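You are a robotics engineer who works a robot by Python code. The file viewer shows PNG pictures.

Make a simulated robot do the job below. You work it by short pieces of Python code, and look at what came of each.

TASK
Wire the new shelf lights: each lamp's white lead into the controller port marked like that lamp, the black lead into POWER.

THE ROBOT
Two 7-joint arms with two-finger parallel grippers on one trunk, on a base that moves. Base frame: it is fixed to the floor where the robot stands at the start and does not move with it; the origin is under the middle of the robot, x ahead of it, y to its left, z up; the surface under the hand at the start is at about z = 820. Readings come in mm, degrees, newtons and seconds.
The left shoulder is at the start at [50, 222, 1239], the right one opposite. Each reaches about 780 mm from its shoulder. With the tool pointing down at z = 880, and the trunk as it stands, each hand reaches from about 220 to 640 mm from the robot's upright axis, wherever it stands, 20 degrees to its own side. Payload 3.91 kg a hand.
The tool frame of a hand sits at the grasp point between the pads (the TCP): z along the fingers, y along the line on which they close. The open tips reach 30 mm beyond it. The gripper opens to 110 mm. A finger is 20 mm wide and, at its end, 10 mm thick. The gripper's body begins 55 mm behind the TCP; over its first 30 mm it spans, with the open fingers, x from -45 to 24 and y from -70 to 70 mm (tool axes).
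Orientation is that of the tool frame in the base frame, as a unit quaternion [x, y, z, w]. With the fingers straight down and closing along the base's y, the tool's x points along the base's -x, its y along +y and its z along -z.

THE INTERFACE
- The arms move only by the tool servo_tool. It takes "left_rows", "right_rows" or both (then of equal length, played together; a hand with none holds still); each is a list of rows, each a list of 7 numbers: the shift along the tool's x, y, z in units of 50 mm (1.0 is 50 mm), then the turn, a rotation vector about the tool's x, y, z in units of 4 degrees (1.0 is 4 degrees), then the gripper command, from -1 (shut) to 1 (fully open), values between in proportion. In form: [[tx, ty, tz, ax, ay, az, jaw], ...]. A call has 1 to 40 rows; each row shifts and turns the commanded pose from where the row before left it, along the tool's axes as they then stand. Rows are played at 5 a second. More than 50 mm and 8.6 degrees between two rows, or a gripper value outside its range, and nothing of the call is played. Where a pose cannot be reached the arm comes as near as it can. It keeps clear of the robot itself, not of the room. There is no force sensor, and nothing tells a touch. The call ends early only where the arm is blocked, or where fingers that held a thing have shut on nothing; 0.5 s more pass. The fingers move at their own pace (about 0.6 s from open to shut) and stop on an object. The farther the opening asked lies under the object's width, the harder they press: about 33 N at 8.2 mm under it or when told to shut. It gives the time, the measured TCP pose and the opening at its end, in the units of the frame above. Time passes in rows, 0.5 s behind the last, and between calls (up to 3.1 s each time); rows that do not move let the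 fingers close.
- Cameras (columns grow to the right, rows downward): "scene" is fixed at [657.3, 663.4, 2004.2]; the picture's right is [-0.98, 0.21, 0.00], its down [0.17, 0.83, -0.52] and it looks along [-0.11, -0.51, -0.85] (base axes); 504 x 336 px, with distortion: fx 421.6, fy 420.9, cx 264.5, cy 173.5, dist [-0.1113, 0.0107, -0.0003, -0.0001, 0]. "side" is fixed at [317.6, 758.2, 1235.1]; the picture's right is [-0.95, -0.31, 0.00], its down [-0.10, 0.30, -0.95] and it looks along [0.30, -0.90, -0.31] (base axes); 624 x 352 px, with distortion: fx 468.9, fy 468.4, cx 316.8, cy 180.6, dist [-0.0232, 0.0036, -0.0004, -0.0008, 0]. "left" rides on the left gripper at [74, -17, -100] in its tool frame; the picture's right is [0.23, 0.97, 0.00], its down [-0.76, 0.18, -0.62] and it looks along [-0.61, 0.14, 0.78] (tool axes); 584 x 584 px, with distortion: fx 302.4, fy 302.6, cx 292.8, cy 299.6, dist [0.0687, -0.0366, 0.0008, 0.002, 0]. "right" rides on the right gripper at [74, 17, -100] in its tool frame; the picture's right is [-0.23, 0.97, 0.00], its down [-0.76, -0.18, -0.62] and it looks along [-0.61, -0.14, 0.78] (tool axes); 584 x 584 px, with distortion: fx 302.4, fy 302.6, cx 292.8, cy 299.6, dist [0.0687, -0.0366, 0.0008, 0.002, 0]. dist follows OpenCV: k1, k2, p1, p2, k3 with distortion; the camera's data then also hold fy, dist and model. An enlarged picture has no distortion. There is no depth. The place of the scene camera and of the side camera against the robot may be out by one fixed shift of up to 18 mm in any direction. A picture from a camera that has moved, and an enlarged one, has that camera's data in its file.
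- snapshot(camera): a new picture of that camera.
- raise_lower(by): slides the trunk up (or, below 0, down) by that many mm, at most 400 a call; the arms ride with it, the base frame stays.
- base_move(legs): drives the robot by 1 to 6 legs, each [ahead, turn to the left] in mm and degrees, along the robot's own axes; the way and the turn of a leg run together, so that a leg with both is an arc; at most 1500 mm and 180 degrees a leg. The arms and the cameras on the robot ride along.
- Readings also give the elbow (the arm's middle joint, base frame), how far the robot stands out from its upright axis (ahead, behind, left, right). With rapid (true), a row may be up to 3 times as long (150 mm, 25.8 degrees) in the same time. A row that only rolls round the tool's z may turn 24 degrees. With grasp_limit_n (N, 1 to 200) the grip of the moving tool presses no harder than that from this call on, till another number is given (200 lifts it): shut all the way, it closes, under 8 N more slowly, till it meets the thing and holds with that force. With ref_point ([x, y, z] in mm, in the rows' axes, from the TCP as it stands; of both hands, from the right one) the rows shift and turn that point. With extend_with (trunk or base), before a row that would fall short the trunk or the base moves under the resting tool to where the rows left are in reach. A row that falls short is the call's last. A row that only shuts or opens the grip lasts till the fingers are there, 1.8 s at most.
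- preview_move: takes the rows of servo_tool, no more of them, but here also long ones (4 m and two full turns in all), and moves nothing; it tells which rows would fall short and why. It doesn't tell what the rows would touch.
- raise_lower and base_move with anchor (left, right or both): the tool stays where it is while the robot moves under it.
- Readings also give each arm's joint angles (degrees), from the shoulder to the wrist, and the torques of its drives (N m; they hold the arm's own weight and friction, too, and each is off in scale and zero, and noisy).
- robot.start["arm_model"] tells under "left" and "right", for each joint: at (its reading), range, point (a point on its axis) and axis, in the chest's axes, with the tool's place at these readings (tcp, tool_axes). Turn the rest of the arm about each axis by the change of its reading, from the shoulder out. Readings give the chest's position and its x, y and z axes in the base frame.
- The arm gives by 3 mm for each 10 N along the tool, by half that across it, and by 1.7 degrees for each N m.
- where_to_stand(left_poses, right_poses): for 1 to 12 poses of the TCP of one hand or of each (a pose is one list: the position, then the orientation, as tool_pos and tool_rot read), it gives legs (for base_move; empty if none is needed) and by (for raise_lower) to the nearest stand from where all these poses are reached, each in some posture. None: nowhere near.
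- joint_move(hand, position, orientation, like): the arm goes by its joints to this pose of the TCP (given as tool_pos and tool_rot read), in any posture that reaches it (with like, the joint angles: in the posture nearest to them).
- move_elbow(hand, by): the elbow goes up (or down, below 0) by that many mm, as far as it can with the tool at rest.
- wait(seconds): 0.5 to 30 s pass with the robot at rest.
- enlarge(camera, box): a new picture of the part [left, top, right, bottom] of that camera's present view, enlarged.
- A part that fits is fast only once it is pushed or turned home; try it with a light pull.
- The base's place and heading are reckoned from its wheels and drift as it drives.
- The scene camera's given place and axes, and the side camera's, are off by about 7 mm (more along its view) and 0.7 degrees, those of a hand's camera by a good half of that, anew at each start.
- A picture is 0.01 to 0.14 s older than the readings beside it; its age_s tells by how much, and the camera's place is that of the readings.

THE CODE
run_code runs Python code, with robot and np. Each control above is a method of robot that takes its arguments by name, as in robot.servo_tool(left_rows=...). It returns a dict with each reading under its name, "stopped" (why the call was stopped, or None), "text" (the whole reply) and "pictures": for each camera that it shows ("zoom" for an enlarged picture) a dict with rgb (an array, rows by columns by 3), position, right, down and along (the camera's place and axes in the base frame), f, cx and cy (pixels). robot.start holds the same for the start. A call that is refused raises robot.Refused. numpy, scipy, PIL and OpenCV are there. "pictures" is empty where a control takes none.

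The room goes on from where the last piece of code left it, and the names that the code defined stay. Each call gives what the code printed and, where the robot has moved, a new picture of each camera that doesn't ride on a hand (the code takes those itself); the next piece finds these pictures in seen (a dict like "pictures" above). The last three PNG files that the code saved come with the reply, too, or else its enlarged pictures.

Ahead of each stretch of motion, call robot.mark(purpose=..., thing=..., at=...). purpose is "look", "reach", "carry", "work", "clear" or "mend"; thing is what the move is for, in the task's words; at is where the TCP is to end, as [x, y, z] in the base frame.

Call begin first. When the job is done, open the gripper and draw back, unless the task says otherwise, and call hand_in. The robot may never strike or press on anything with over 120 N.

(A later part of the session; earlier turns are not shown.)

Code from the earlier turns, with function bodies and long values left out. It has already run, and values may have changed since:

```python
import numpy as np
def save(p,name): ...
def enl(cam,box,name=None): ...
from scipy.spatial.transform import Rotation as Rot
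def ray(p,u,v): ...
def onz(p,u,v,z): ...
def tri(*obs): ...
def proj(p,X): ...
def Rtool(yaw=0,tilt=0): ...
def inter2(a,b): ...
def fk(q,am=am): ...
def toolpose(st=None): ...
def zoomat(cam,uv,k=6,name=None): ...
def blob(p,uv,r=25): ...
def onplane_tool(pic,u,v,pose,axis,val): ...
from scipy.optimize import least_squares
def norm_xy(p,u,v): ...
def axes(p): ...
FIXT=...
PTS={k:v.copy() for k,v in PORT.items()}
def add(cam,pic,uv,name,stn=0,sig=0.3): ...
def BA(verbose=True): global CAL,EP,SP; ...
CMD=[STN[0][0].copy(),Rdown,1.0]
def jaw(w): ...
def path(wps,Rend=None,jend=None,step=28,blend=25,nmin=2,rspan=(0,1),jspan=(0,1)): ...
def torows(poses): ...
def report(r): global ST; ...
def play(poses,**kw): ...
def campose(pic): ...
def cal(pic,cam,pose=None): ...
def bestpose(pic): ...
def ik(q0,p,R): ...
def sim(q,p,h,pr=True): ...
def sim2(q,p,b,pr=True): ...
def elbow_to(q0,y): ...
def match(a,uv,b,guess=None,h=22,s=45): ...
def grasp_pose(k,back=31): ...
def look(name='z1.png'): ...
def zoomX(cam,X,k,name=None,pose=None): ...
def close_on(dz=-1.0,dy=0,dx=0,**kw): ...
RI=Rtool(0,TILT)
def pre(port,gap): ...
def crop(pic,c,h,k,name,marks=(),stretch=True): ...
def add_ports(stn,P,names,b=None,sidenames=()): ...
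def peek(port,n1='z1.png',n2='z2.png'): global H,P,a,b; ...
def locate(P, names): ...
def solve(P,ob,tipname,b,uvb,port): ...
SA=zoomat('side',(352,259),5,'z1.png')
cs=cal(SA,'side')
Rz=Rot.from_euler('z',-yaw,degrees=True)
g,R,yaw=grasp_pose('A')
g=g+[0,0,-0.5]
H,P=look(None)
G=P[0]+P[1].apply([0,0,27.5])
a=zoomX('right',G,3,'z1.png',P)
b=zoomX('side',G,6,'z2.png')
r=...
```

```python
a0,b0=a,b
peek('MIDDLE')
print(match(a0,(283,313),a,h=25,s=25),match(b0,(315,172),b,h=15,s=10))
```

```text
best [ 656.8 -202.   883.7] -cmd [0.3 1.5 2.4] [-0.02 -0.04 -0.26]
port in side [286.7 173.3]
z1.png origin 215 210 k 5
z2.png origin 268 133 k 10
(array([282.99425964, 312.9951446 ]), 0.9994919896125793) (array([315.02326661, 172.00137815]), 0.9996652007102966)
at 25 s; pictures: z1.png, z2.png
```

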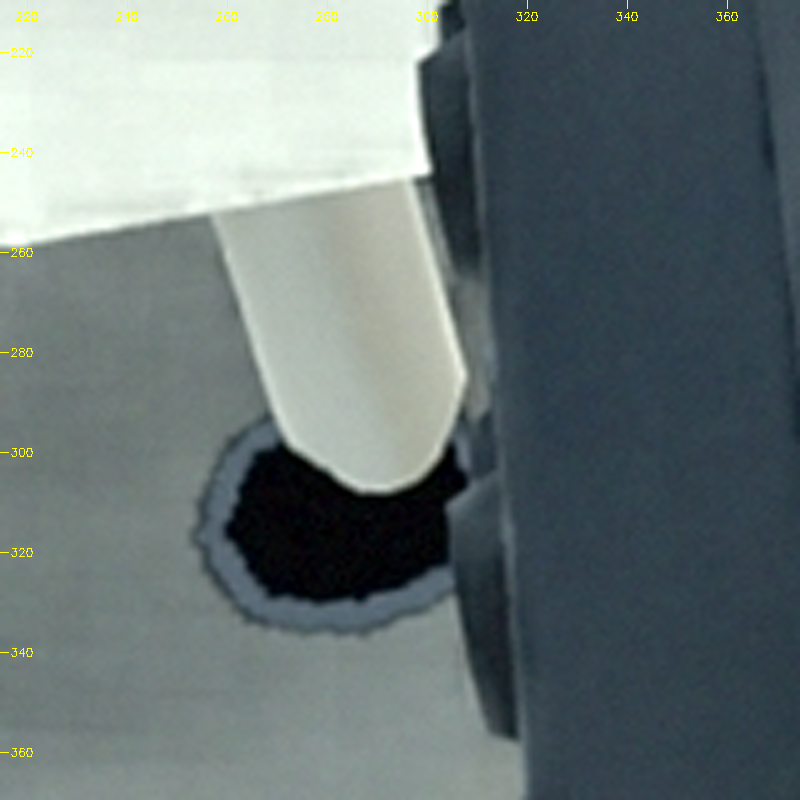

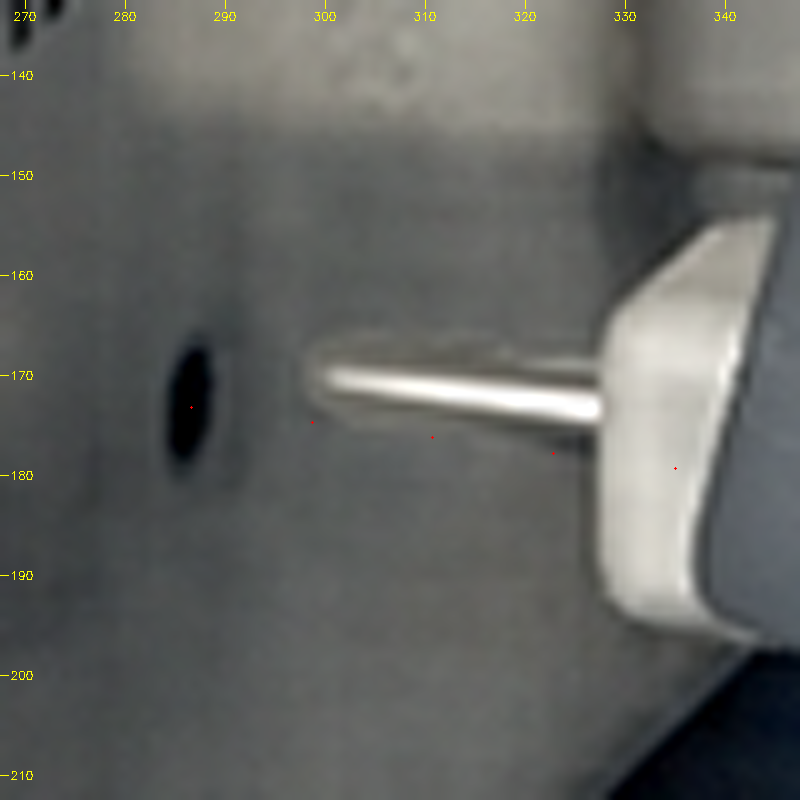

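```python
def delta(port,pa,ta,pb,tb):
    A=cal(a,'right',P);B=cal(b,'side');X=PTS[port]
    def r(d): return np.r_[(proj(A,X-d)-proj(A,X)-(np.array(ta)-pa))/2,(proj(B,X-d)-proj(B,X)-(np.array(tb)-pb))/.4]
    s=least_squares(r,np.zeros(3));print('port-tip',s.x.round(2),'res',s.fun.round(1));return s.x
d=delta('MIDDLE',(283,313.5),(289,298.5),(286.4,173),(298.2,170.2))
c=CMD[0].copy();e=c+d-[1.8,0,0]
robot.mark(purpose='carry',thing="MIDDLE lamp's white lead",at=[float(v) for v in e])
r=play([(c+[0.8,d[1],d[2]],CMD[1],-1.),(e,CMD[1],-1.)])
peek('MIDDLE')
```

```text
port-tip [ 5.39 -1.41 -2.46] res [-0.1 -1.1 -0.5 -0.8]
stopped None t 25.8 pos [ 660.5 -204.5  881.4] -cmd [0.5 0.4 2.5] rot-cmd [-0.08 -0.06 -0.24] w 13.0
  elbow [331.0, -268.0, 1036.3] q [43.2, 10.1, -22.4, 60.7, 18.8, -84.4, 14.3] tq [15.89, -0.17, 1.33, 4.79, -0.08, 0.17, 0.06] base [69.9, -1.5, 0.1] chest [65.0, 0.8, 1239.5]
best [ 659.8 -204.   881.2] -cmd [-0.3  0.9  2.3] [-0.03 -0.11 -0.27]
port in side [286.7 173.3]
z1.png origin 215 210 k 5
z2.png origin 268 133 k 10
at 26 s; pictures: scene, side, z1.png, z2.png
```

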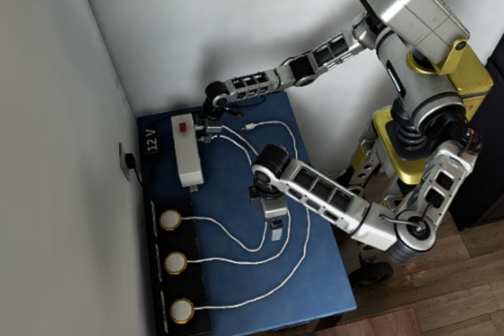

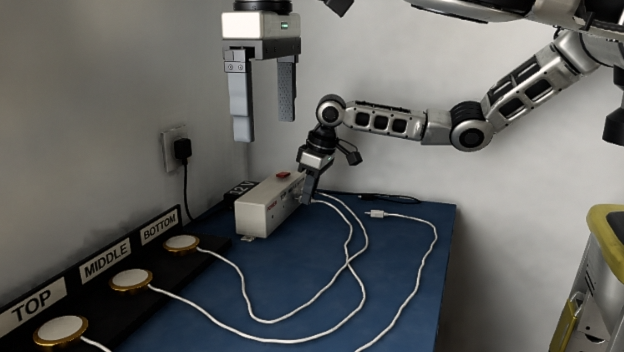

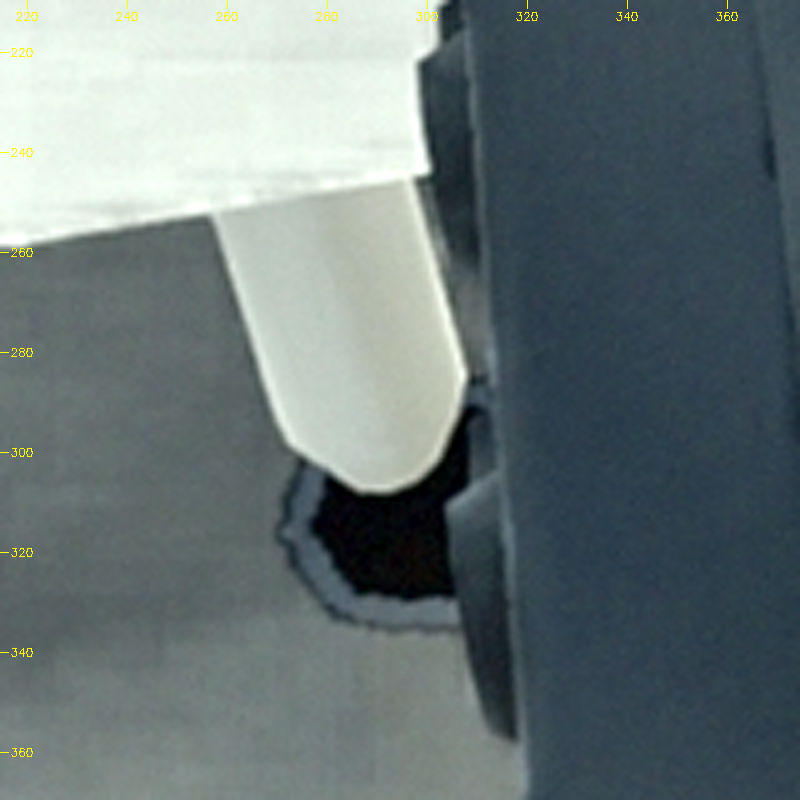

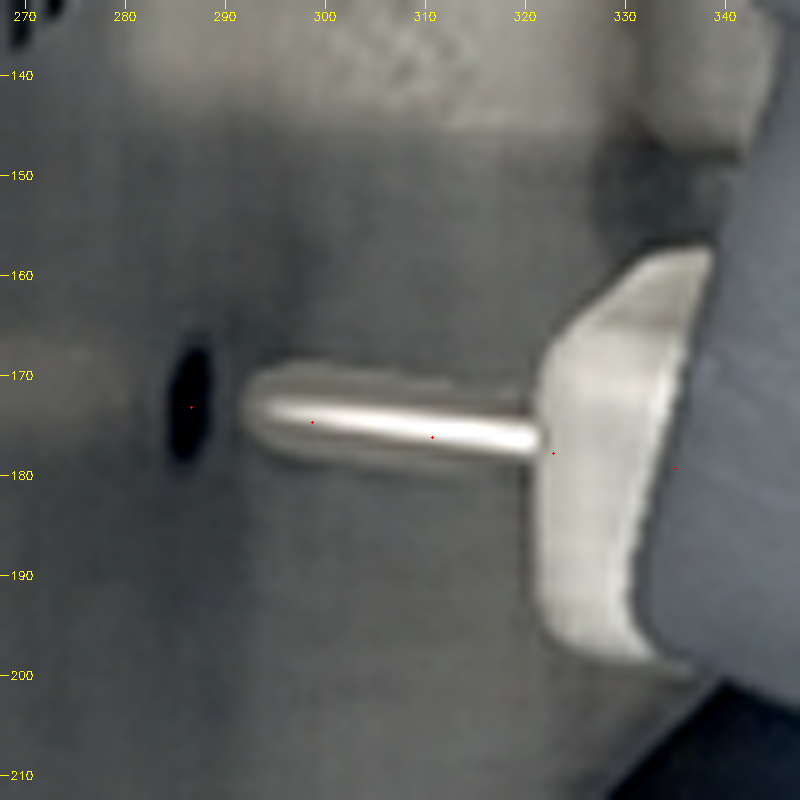

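```python
d=delta('MIDDLE',(299.7,313),(289,298.5),(286.4,173),(292,173.3))
def insert(port,d,thing,over=6.0):
    global b_pre
    b_pre=b
    c=CMD[0].copy();m=c+d
    robot.mark(purpose='work',thing=thing,at=[float(v) for v in m+[14,0,0]])
    r=play([(c+[max(d[0]-1.2,0),d[1],d[2]],CMD[1],-1.),(m+[1.5,0,0],CMD[1],-1.),(m+[5,0,0],CMD[1],-1.)])
    if r['right_joint torques'][5]<1.4:
        r=play(path([m+[14+over,0,0]],nmin=6))
    peek(port);save(b,'z3.png');save(a,'z1.png')
insert('MIDDLE',d,"MIDDLE lamp's white lead into the MIDDLE port")
```

```text
port-tip [2.13 0.57 0.1 ] res [0.  0.4 0.2 0.3]
stopped None t 26.7 pos [ 664.4 -204.1  880.3] -cmd [-2.8  0.2  1.3] rot-cmd [-0.07  0.3  -0.36] w 13.0
  elbow [336.5, -261.4, 1042.1] q [44.6, 9.4, -22.5, 57.7, 18.8, -83.6, 13.8] tq [17.3, 0.15, 2.0, 5.25, -0.35, 1.63, 0.03] base [69.8, -1.5, 0.1] chest [63.3, 0.0, 1238.1]
best [ 663.7 -203.8  879.2] -cmd [-3.5  0.5  0.2] [-0.09  0.29 -0.34]
port in side [286.7 173.3]
z1.png origin 215 210 k 5
z2.png origin 268 133 k 10
at 27 s; pictures: scene, side, z2.png, z3.png, z1.png
```

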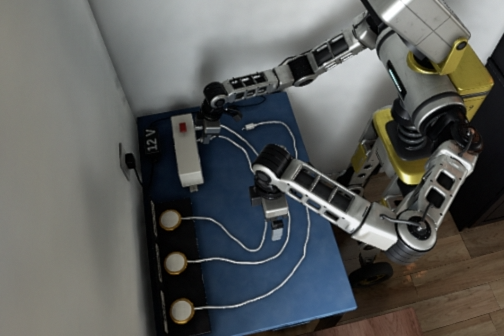

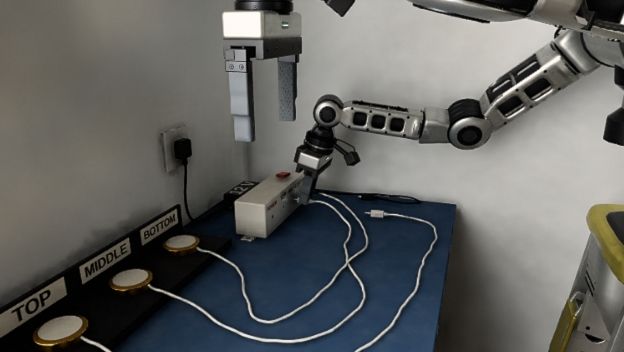

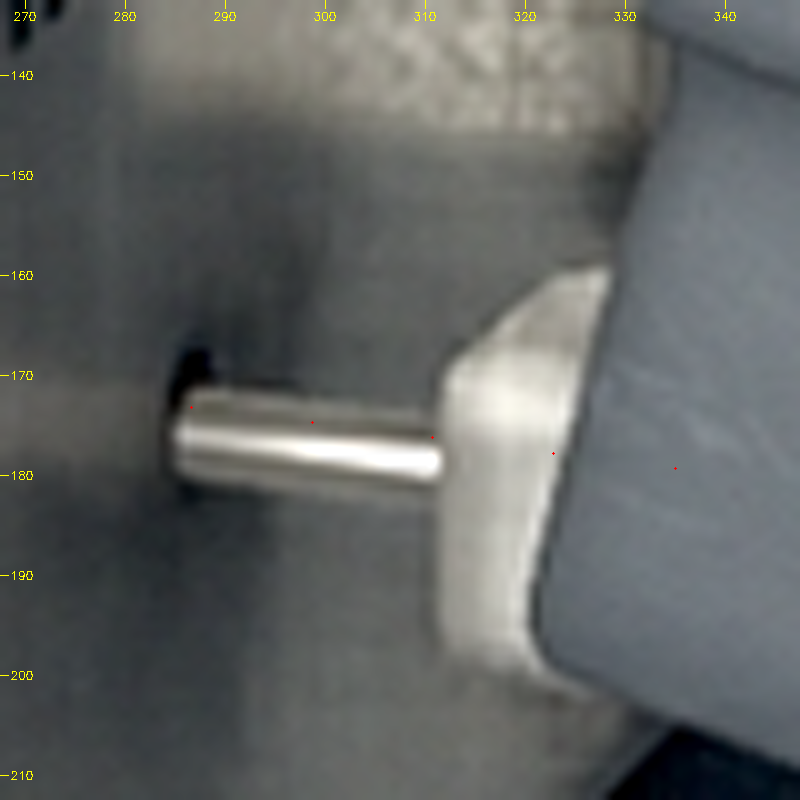

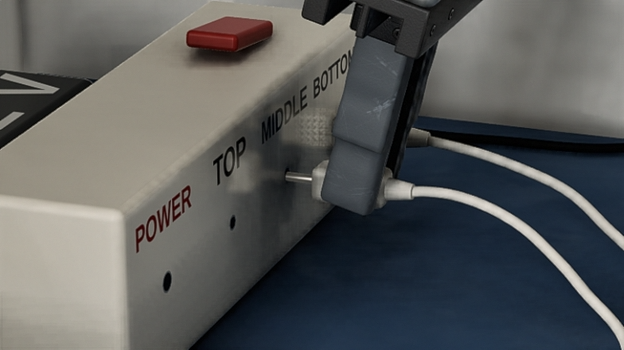

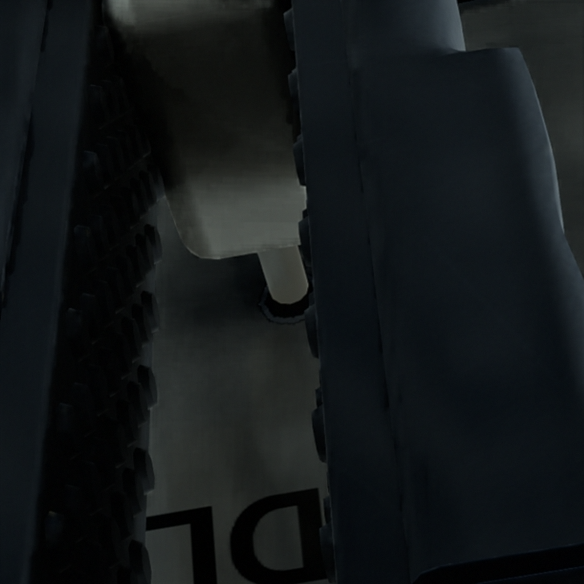

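```python
d=delta('MIDDLE',(286.5,299),(289,298.5),(286.4,173),(282.4,175.7))
c=CMD[0].copy()
robot.mark(purpose='mend',thing="MIDDLE lamp's white lead into the MIDDLE port",at=[float(v) for v in c+[1,d[1],d[2]]])
r=play([(c+[-2.8,d[1],d[2]],CMD[1],-1.),(c+[-2.0,d[1],d[2]],CMD[1],-1.),(c+[1.0,d[1],d[2]],CMD[1],-1.)])
peek('MIDDLE')
```

```text
port-tip [-1.67 -0.01  1.33] res [0.  0.1 0.  0.1]
stopped None t 27.7 pos [ 667.9 -203.1  880.9] -cmd [-0.3  1.2  0.6] rot-cmd [ 0.16  0.07 -0.33] w 12.9
  elbow [337.0, -265.6, 1040.6] q [45.0, 9.3, -22.5, 57.2, 18.9, -83.3, 13.6] tq [17.65, 0.71, 1.88, 4.56, -0.36, 1.02, 0.02] base [69.9, -1.5, 0.1] chest [64.9, 1.2, 1239.3]
best [ 667.6 -203.6  880.4] -cmd [-0.5  0.8  0.1] [ 0.11  0.12 -0.33]
port in side [286.7 173.3]
z1.png origin 215 210 k 5
z2.png origin 268 133 k 10
at 28 s; pictures: scene, side, z1.png, z2.png
```

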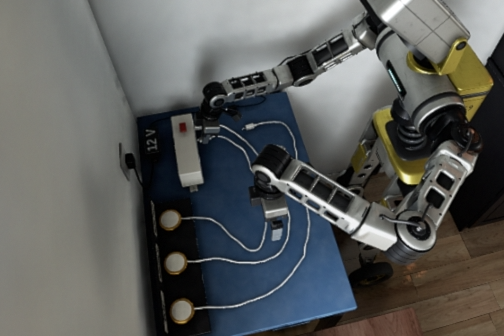

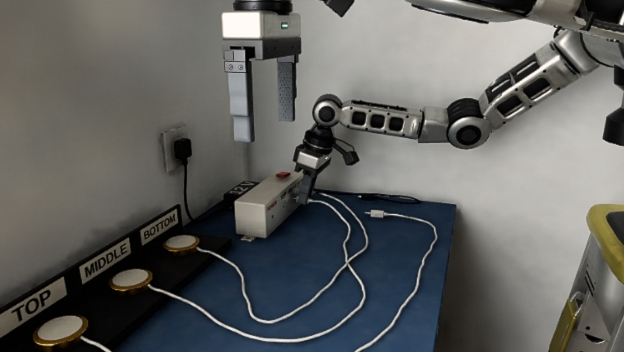

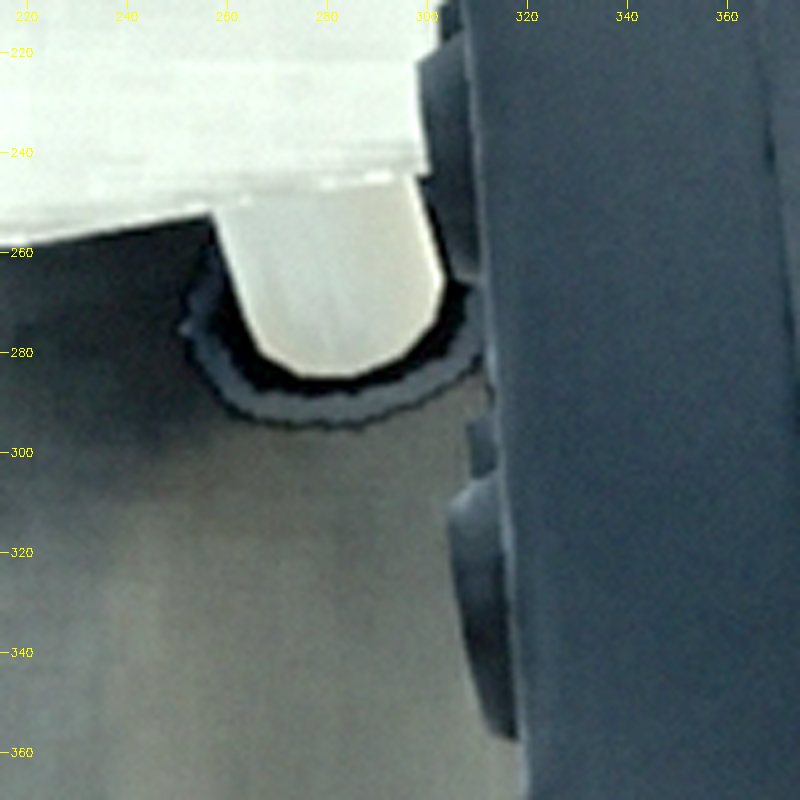

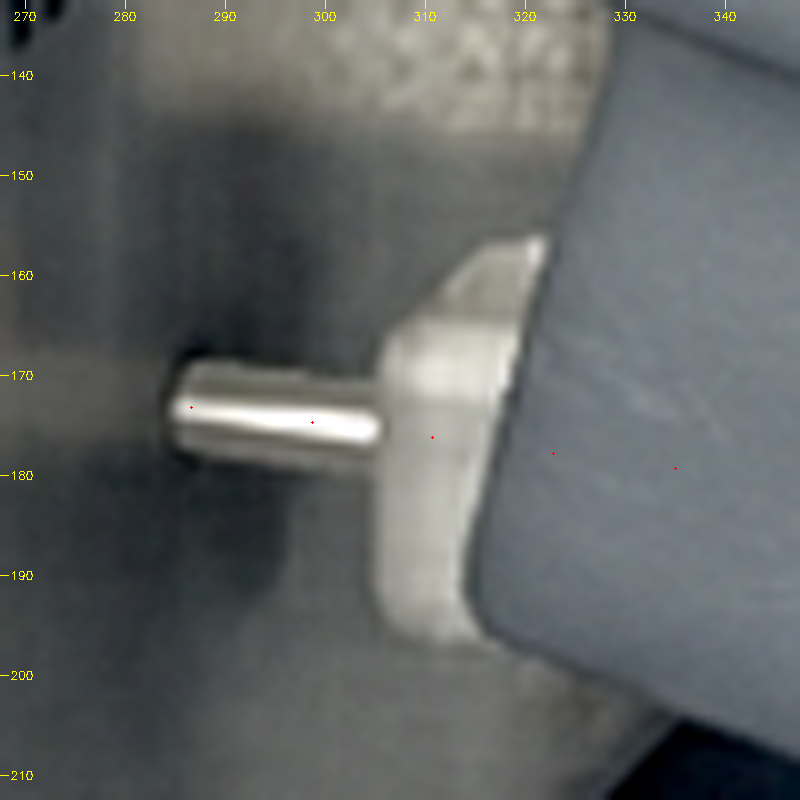

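```python
e=CMD[0]+[14.7,0,0]
robot.mark(purpose='work',thing="MIDDLE lamp's white lead into the MIDDLE port",at=[float(v) for v in e-[6,0,0]])
r=play(path([e],nmin=6))
peek('MIDDLE');save(a,'z1.png');b_prev=b;a_prev=a
```

```text
stopped None t 29.0 pos [ 676.7 -204.1  881.3] -cmd [-6.2  0.2  1. ] rot-cmd [ 0.04  0.86 -0.34] w 12.9
  elbow [349.7, -253.2, 1057.0] q [48.3, 8.0, -22.6, 51.1, 19.0, -81.7, 12.3] tq [21.28, 0.3, 2.02, 5.94, -0.74, 3.23, 0.09] base [69.8, -1.5, 0.1] chest [63.7, -0.2, 1239.3]
best [ 676.5 -203.5  881.6] -cmd [-6.3  0.8  1.3] [ 0.07  0.9  -0.3 ]
port in side [286.7 173.3]
z1.png origin 215 210 k 5
z2.png origin 268 133 k 10
at 29 s; pictures: scene, side, z2.png, z1.png
```

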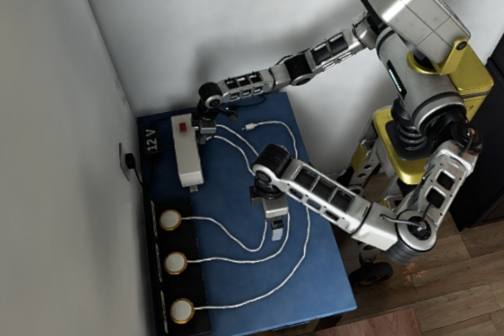

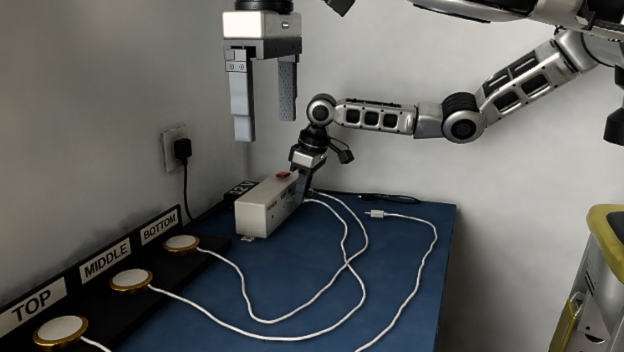

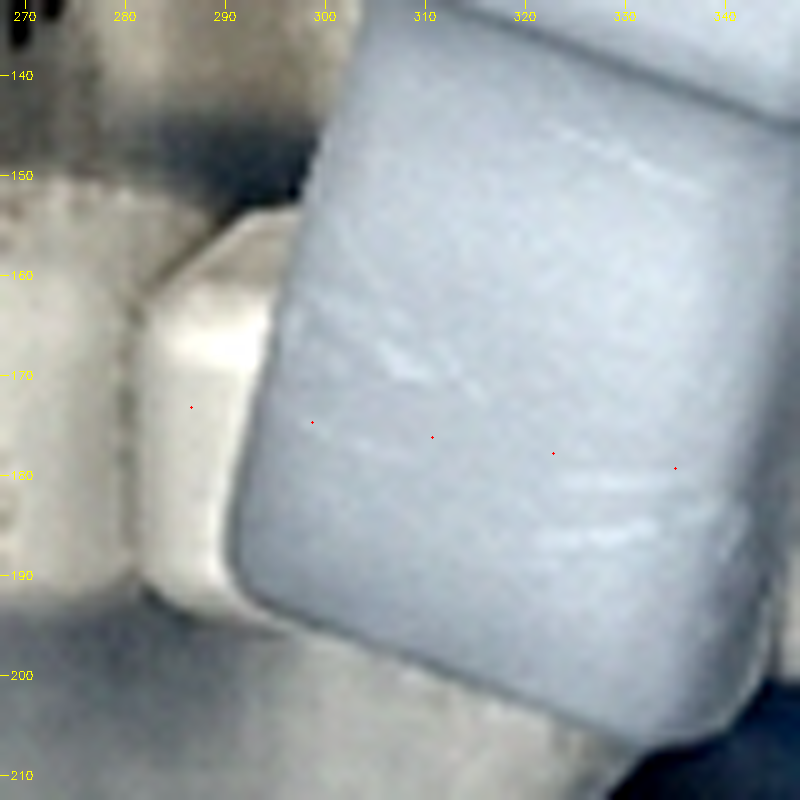

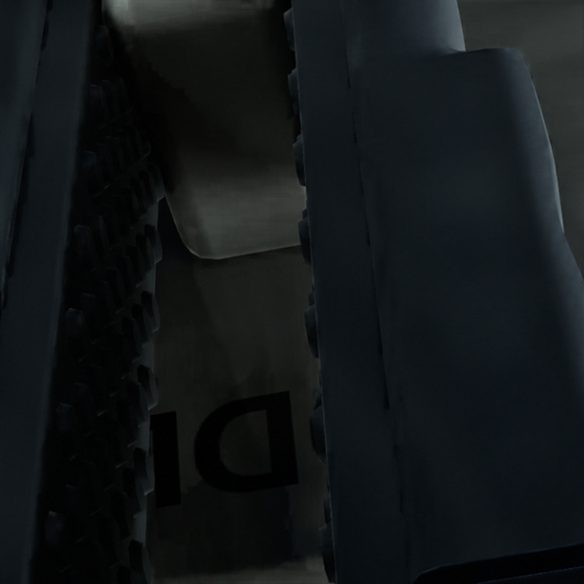

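```python
robot.mark(purpose='work',thing="MIDDLE lamp's white lead: light pull",at=[float(v) for v in CMD[0]-[8.2,0,0]])
r=play(path([CMD[0]+[-8.2,0,0]],nmin=3))
peek('MIDDLE');print(match(b_prev,(286,177),b,h=8,s=8))
SC=zoomX('side',PTS['tipC']-[25,0,0],6,'z1.png');cs=cal(SC,'side')
for n in ('tipC','rearC','tipK','rearK'): print(n,proj(cs,PTS[n]).round(1))
```

```text
stopped None t 29.9 pos [ 676.3 -204.   880.8] -cmd [1.6 0.3 0.5] rot-cmd [-0.2  -0.06 -0.26] w 12.9
  elbow [342.6, -261.8, 1052.4] q [46.9, 8.5, -22.5, 53.7, 18.6, -81.8, 13.0] tq [15.63, -0.04, 1.54, 5.16, 0.29, 0.01, 0.0] base [70.2, -1.5, 0.1] chest [65.3, -0.6, 1238.9]
best [ 676.  -204.1  880.6] -cmd [1.3 0.2 0.3] [-0.11 -0.03 -0.35]
port in side [286.7 173.3]
z1.png origin 215 210 k 5
z2.png origin 268 133 k 10
(array([285.92491338, 177.60922426]), 0.9846535325050354)
tipC [249.1 166.3]
rearC [390.5 177.2]
tipK [208.5  67.5]
rearK [325.2  77.4]
at 30 s; pictures: scene, side, z2.png, z1.png
```

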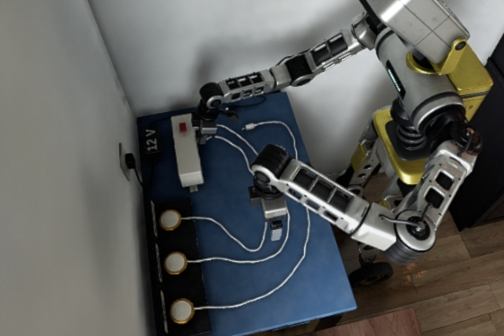

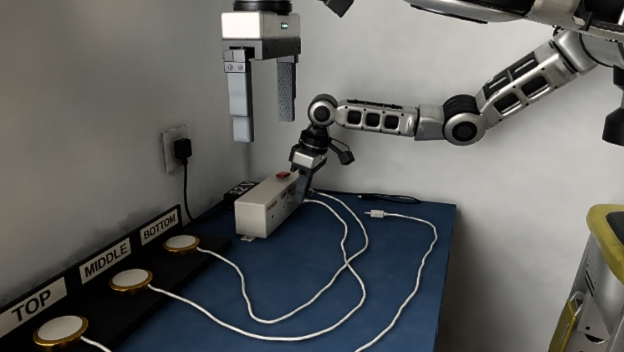

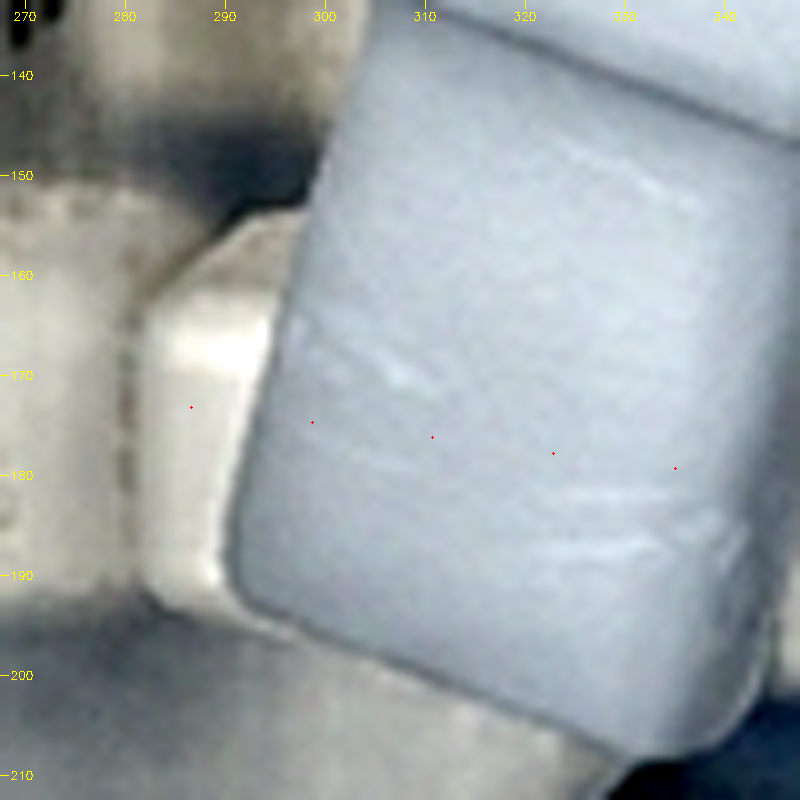

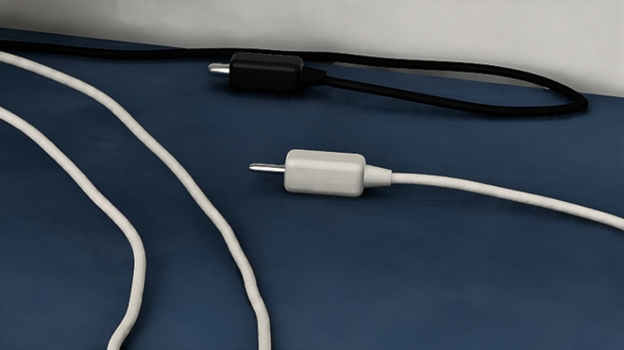

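```python
r=play(path([CMD[0]+[-1.2,0,0]],nmin=1))
peek('MIDDLE');c,m=match(b_prev,(286,177),b,h=8,s=8);print(c,m)
if abs(c[0]-286)<0.6 and r['right_joint torques'][5]<-0.2:
    robot.mark(purpose='clear',thing="MIDDLE lamp's white lead",at=[float(v) for v in CMD[0]+[1.2,0,0]])
    r=play([(CMD[0]+[1.2,0,0],CMD[1],jaw(34))])
    g,R,yaw=grasp_pose('C');g=g+[0,0,-0.8]
    robot.mark(purpose='reach',thing="TOP lamp's white lead",at=[float(v) for v in g])
    r=play(path([CMD[0]+[-12,0,32],g+[0,0,48],g],R,step=36,blend=24,rspan=(.15,.8)))
    H,P=look(None);G=P[0]+P[1].apply([0,0,27.5])
    a=zoomX('right',G,3,'z1.png',P);b=zoomX('side',G,6,'z2.png');zz=zoomX('side',PTS['MIDDLE']-[10,0,0],6,'z3.png')
    print(proj(cal(a,'right',P),PTS['tipC']),proj(cal(a,'right',P),PTS['rearC']),proj(cal(b,'side'),P[0]+P[1].apply(FIXT['hn'])),r['stands out'])
```

```text
stopped None t 30.3 pos [ 676.6 -203.   880.4] -cmd [3.1 1.3 0.1] rot-cmd [ 0.04 -0.29 -0.34] w 12.9
  elbow [344.6, -259.7, 1051.0] q [46.7, 8.6, -22.5, 54.1, 18.6, -81.6, 13.1] tq [14.74, -0.28, 1.28, 4.64, 0.3, -0.7, 0.1] base [70.0, -1.5, 0.1] chest [65.3, -0.6, 1239.0]
best [ 676.1 -203.3  880.2] -cmd [ 2.6  1.  -0.1] [ 0.04 -0.28 -0.34]
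port in side [286.7 173.3]
z1.png origin 215 210 k 5
z2.png origin 268 133 k 10
[286.0664889  178.29793409] 0.9797903299331665
stopped None t 31.0 pos [ 673.7 -202.5  880.4] -cmd [-1.   1.8  0.1] rot-cmd [-0.01 -0.29  0.11] w 33.9
  elbow [341.1, -257.1, 1048.6] q [46.4, 8.7, -22.5, 54.5, 18.8, -81.7, 12.7] tq [16.5, -0.51, 1.61, 4.56, 0.03, 0.18, -0.01] base [69.9, -1.5, 0.1] chest [64.5, 0.2, 1239.4]
stopped None t 33.6 pos [ 499.3 -245.5  853.6] -cmd [-0.9 -0.5  0.5] rot-cmd [-0.08 -0.32 -0.11] w 33.9
  elbow [184.4, -341.8, 976.8] q [10.5, 24.8, -15.9, 103.9, 24.0, -91.2, 13.3] tq [9.21, 1.89, 2.47, 4.34, -0.03, 0.18, 0.06] base [69.9, -1.5, 0.1] chest [64.5, 0.1, 1239.4]
best [ 499.1 -245.3  853.7] -cmd [-1.1 -0.3  0.6] [-0.06 -0.26 -0.08]
[332.59865556 415.54823385] [260.56481707 179.27506416] [302.4644443  204.14883964] [537.0, 293.0, 482.0, 409.0]
at 34 s; pictures: scene, side, z1.png, z2.png, z3.png
```

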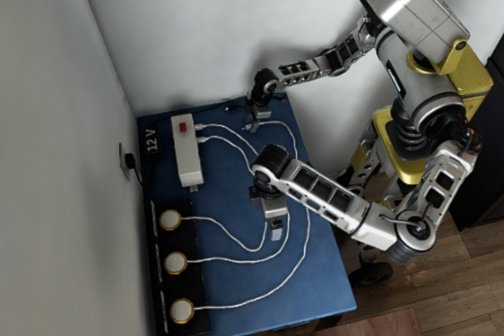

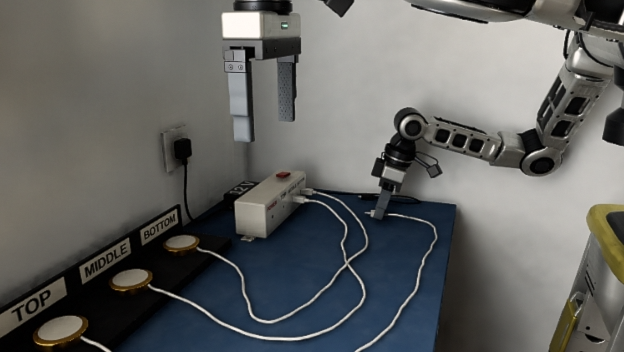

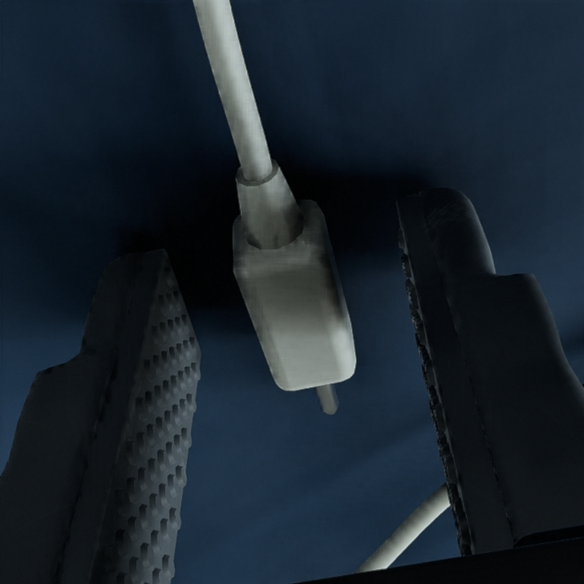

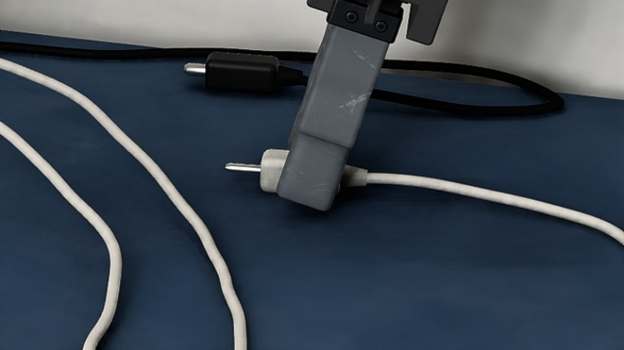

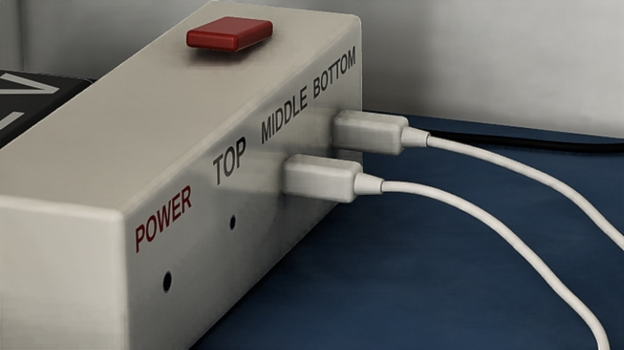

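```python
r=close_on(-0.5,0.1)
if 9<r['right_width']<16:
    e=pre('TOP',3.5)+[0,-0.2,-0.9]
    robot.mark(purpose='carry',thing="TOP lamp's white lead",at=[float(v) for v in e])
    r=play(path([CMD[0]+[2,3,32],e+[-45,0,2],e],RI,step=32,blend=30))
    peek('TOP')
```

```text
stopped None t 34.8 pos [ 499.4 -245.5  852.4] -cmd [-0.8 -0.6 -0.2] rot-cmd [-0.08 -0.32 -0.11] w 12.6
  elbow [182.7, -342.1, 973.5] q [10.5, 24.8, -15.9, 103.8, 24.0, -91.0, 13.3] tq [9.68, 2.52, 2.28, 4.54, 0.02, 0.23, 0.01] base [69.9, -1.5, 0.1] chest [64.5, 0.2, 1239.4]
stopped None t 37.5 pos [ 657.5 -150.1  882.5] -cmd [-0.1 -0.2  1.4] rot-cmd [ 0.01 -0.17 -0.11] w 12.6
  elbow [330.6, -236.1, 1032.6] q [43.6, 4.4, -24.6, 60.3, 15.1, -85.3, 19.0] tq [15.64, -1.06, 1.47, 5.1, -0.05, 0.18, 0.11] base [69.9, -1.5, 0.1] chest [64.5, 0.1, 1239.4]
best [ 657.2 -150.2  882. ] -cmd [-0.4 -0.3  0.9] [-0.   -0.17 -0.1 ]
port in side [285.5 171.6]
z1.png origin 215 210 k 5
z2.png origin 267 131 k 10
at 37 s; pictures: scene, side, z1.png, z2.png
```

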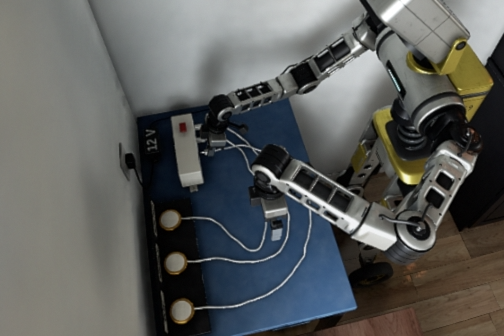

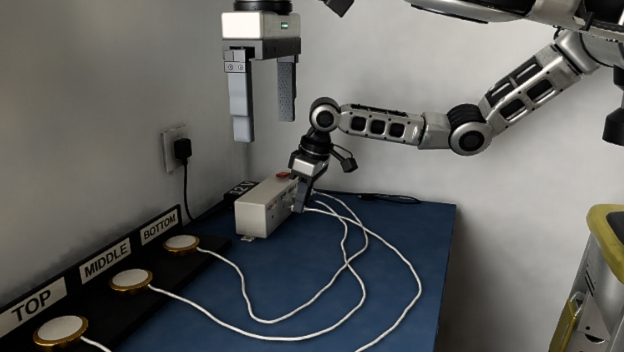

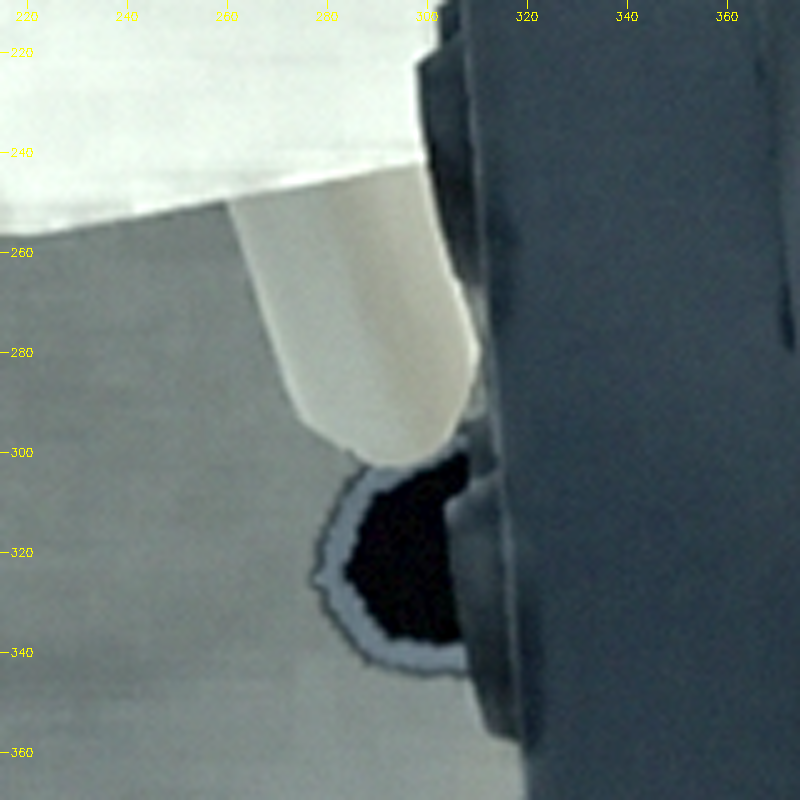

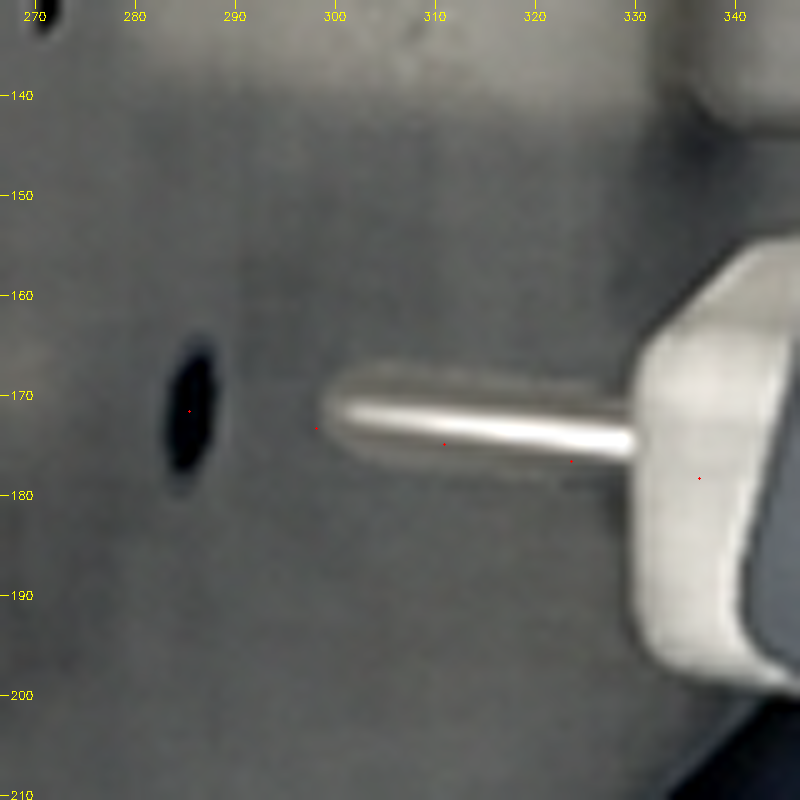

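```python
d=delta('TOP',(306,322),(292.5,294),(285.5,171.7),(298.8,171.3))
c=CMD[0].copy();e=c+d+[0.5,0,0]
robot.mark(purpose='work',thing="TOP lamp's white lead into the TOP port",at=[float(v) for v in e+[13.5,0,0]])
r=play([(c+[2.5,d[1],d[2]],CMD[1],-1.),(e,CMD[1],-1.)])
peek('TOP')
```

```text
port-tip [ 5.13  0.36 -0.65] res [0.  0.4 0.2 0.3]
stopped None t 38.2 pos [ 661.6 -150.2  882.1] -cmd [-1.6 -0.6  1.6] rot-cmd [ 0.03 -0.17 -0.23] w 12.6
  elbow [338.9, -235.6, 1041.0] q [44.8, 4.0, -24.6, 58.1, 15.1, -84.4, 18.6] tq [16.23, -1.37, 1.52, 4.93, 0.03, 0.31, -0.02] base [69.9, -1.5, 0.1] chest [64.6, 0.2, 1239.4]
best [ 662. -150.  882.] -cmd [-1.2 -0.5  1.5] [-0.02 -0.13 -0.21]
port in side [285.5 171.6]
z1.png origin 215 210 k 5
z2.png origin 267 131 k 10
at 38 s; pictures: scene, side, z1.png, z2.png
```

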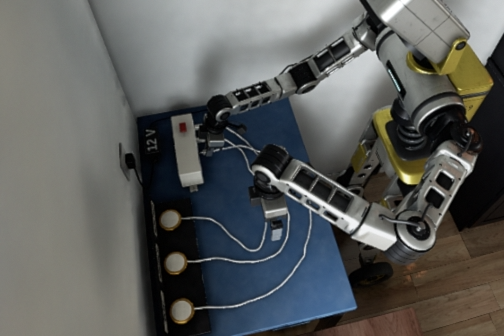

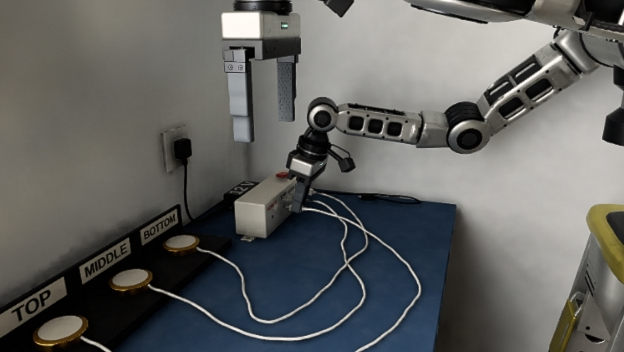

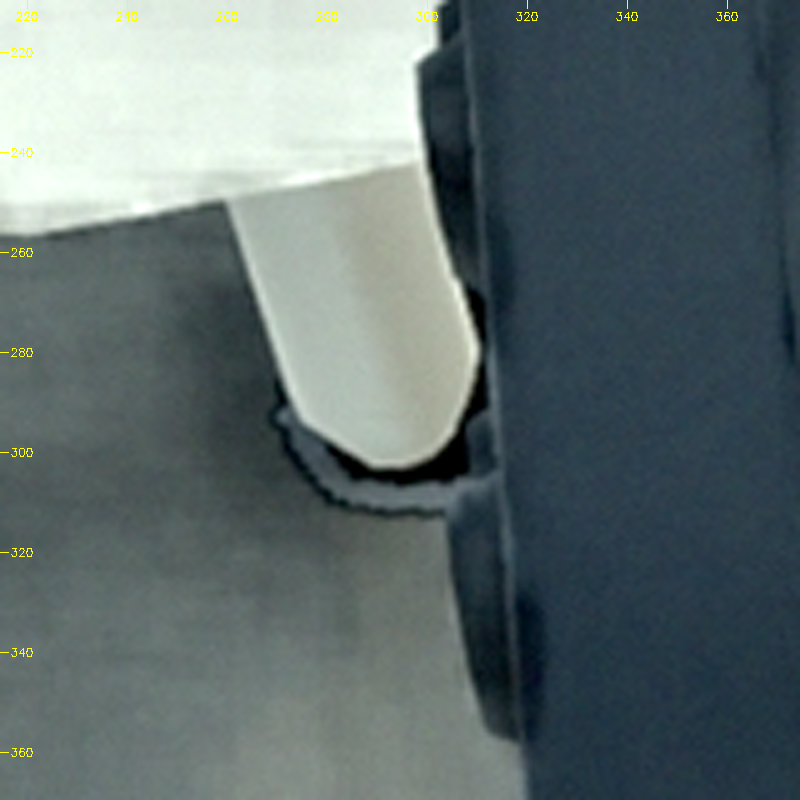

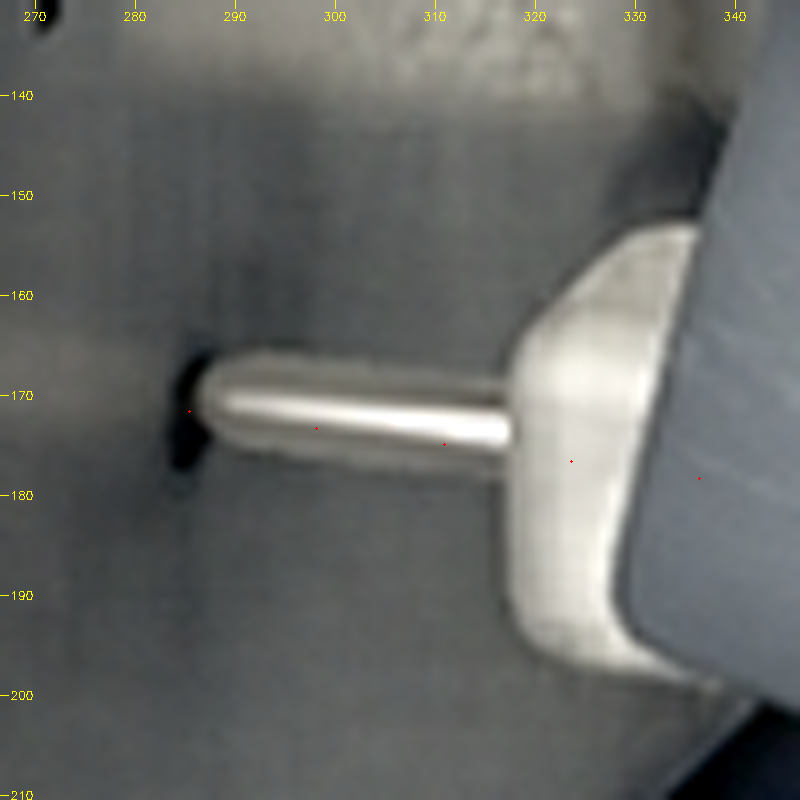

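```python
d=delta('TOP',(299,290),(292.5,294),(285.5,171.7),(286.2,170.2))
def insert(port,d,thing,over=6.2):
    c=CMD[0].copy();m=c+d
    robot.mark(purpose='work',thing=thing,at=[float(v) for v in m+[14,0,0]])
    r=play([(m+[0.8,0,0],CMD[1],-1.),(m+[2.8,0,0],CMD[1],-1.),(m+[5.3,0,0],CMD[1],-1.)])
    if r['right_joint torques'][5]<1.25:
        r=play(path([m+[14+over,0,0]],nmin=6))
    peek(port);save(b,'z3.png');save(a,'z1.png')
insert('TOP',d*[1,.8,.6],"TOP lamp's white lead into the TOP port");b_prev=b
```

```text
port-tip [ 0.03  0.63 -0.35] res [0. 0. 0. 0.]
stopped None t 38.9 pos [ 665.2 -149.1  881.7] -cmd [-3.4 -0.   1.4] rot-cmd [-0.1  -0.17 -0.13] w 12.6
  elbow [341.1, -232.4, 1045.2] q [45.9, 3.5, -24.6, 55.7, 15.2, -83.5, 18.2] tq [17.13, -0.37, 1.82, 4.6, -0.11, 0.9, -0.02] base [69.9, -1.5, 0.1] chest [64.1, 0.2, 1239.4]
stopped None t 40.3 pos [ 675.4 -148.7  882.4] -cmd [-8.1  0.4  2.1] rot-cmd [-0.11  0.64 -0.01] w 12.6
  elbow [352.0, -221.7, 1057.9] q [49.4, 2.1, -24.4, 48.7, 15.5, -81.2, 16.9] tq [20.62, -0.26, 1.69, 5.88, -0.85, 3.62, 0.01] base [69.8, -1.5, 0.1] chest [62.7, 0.1, 1238.9]
best [ 675.5 -148.7  882. ] -cmd [-8.   0.4  1.7] [-0.11  0.66 -0.08]
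port in side [285.5 171.6]
z1.png origin 215 210 k 5
z2.png origin 267 131 k 10
at 40 s; pictures: scene, side, z2.png, z3.png, z1.png
```

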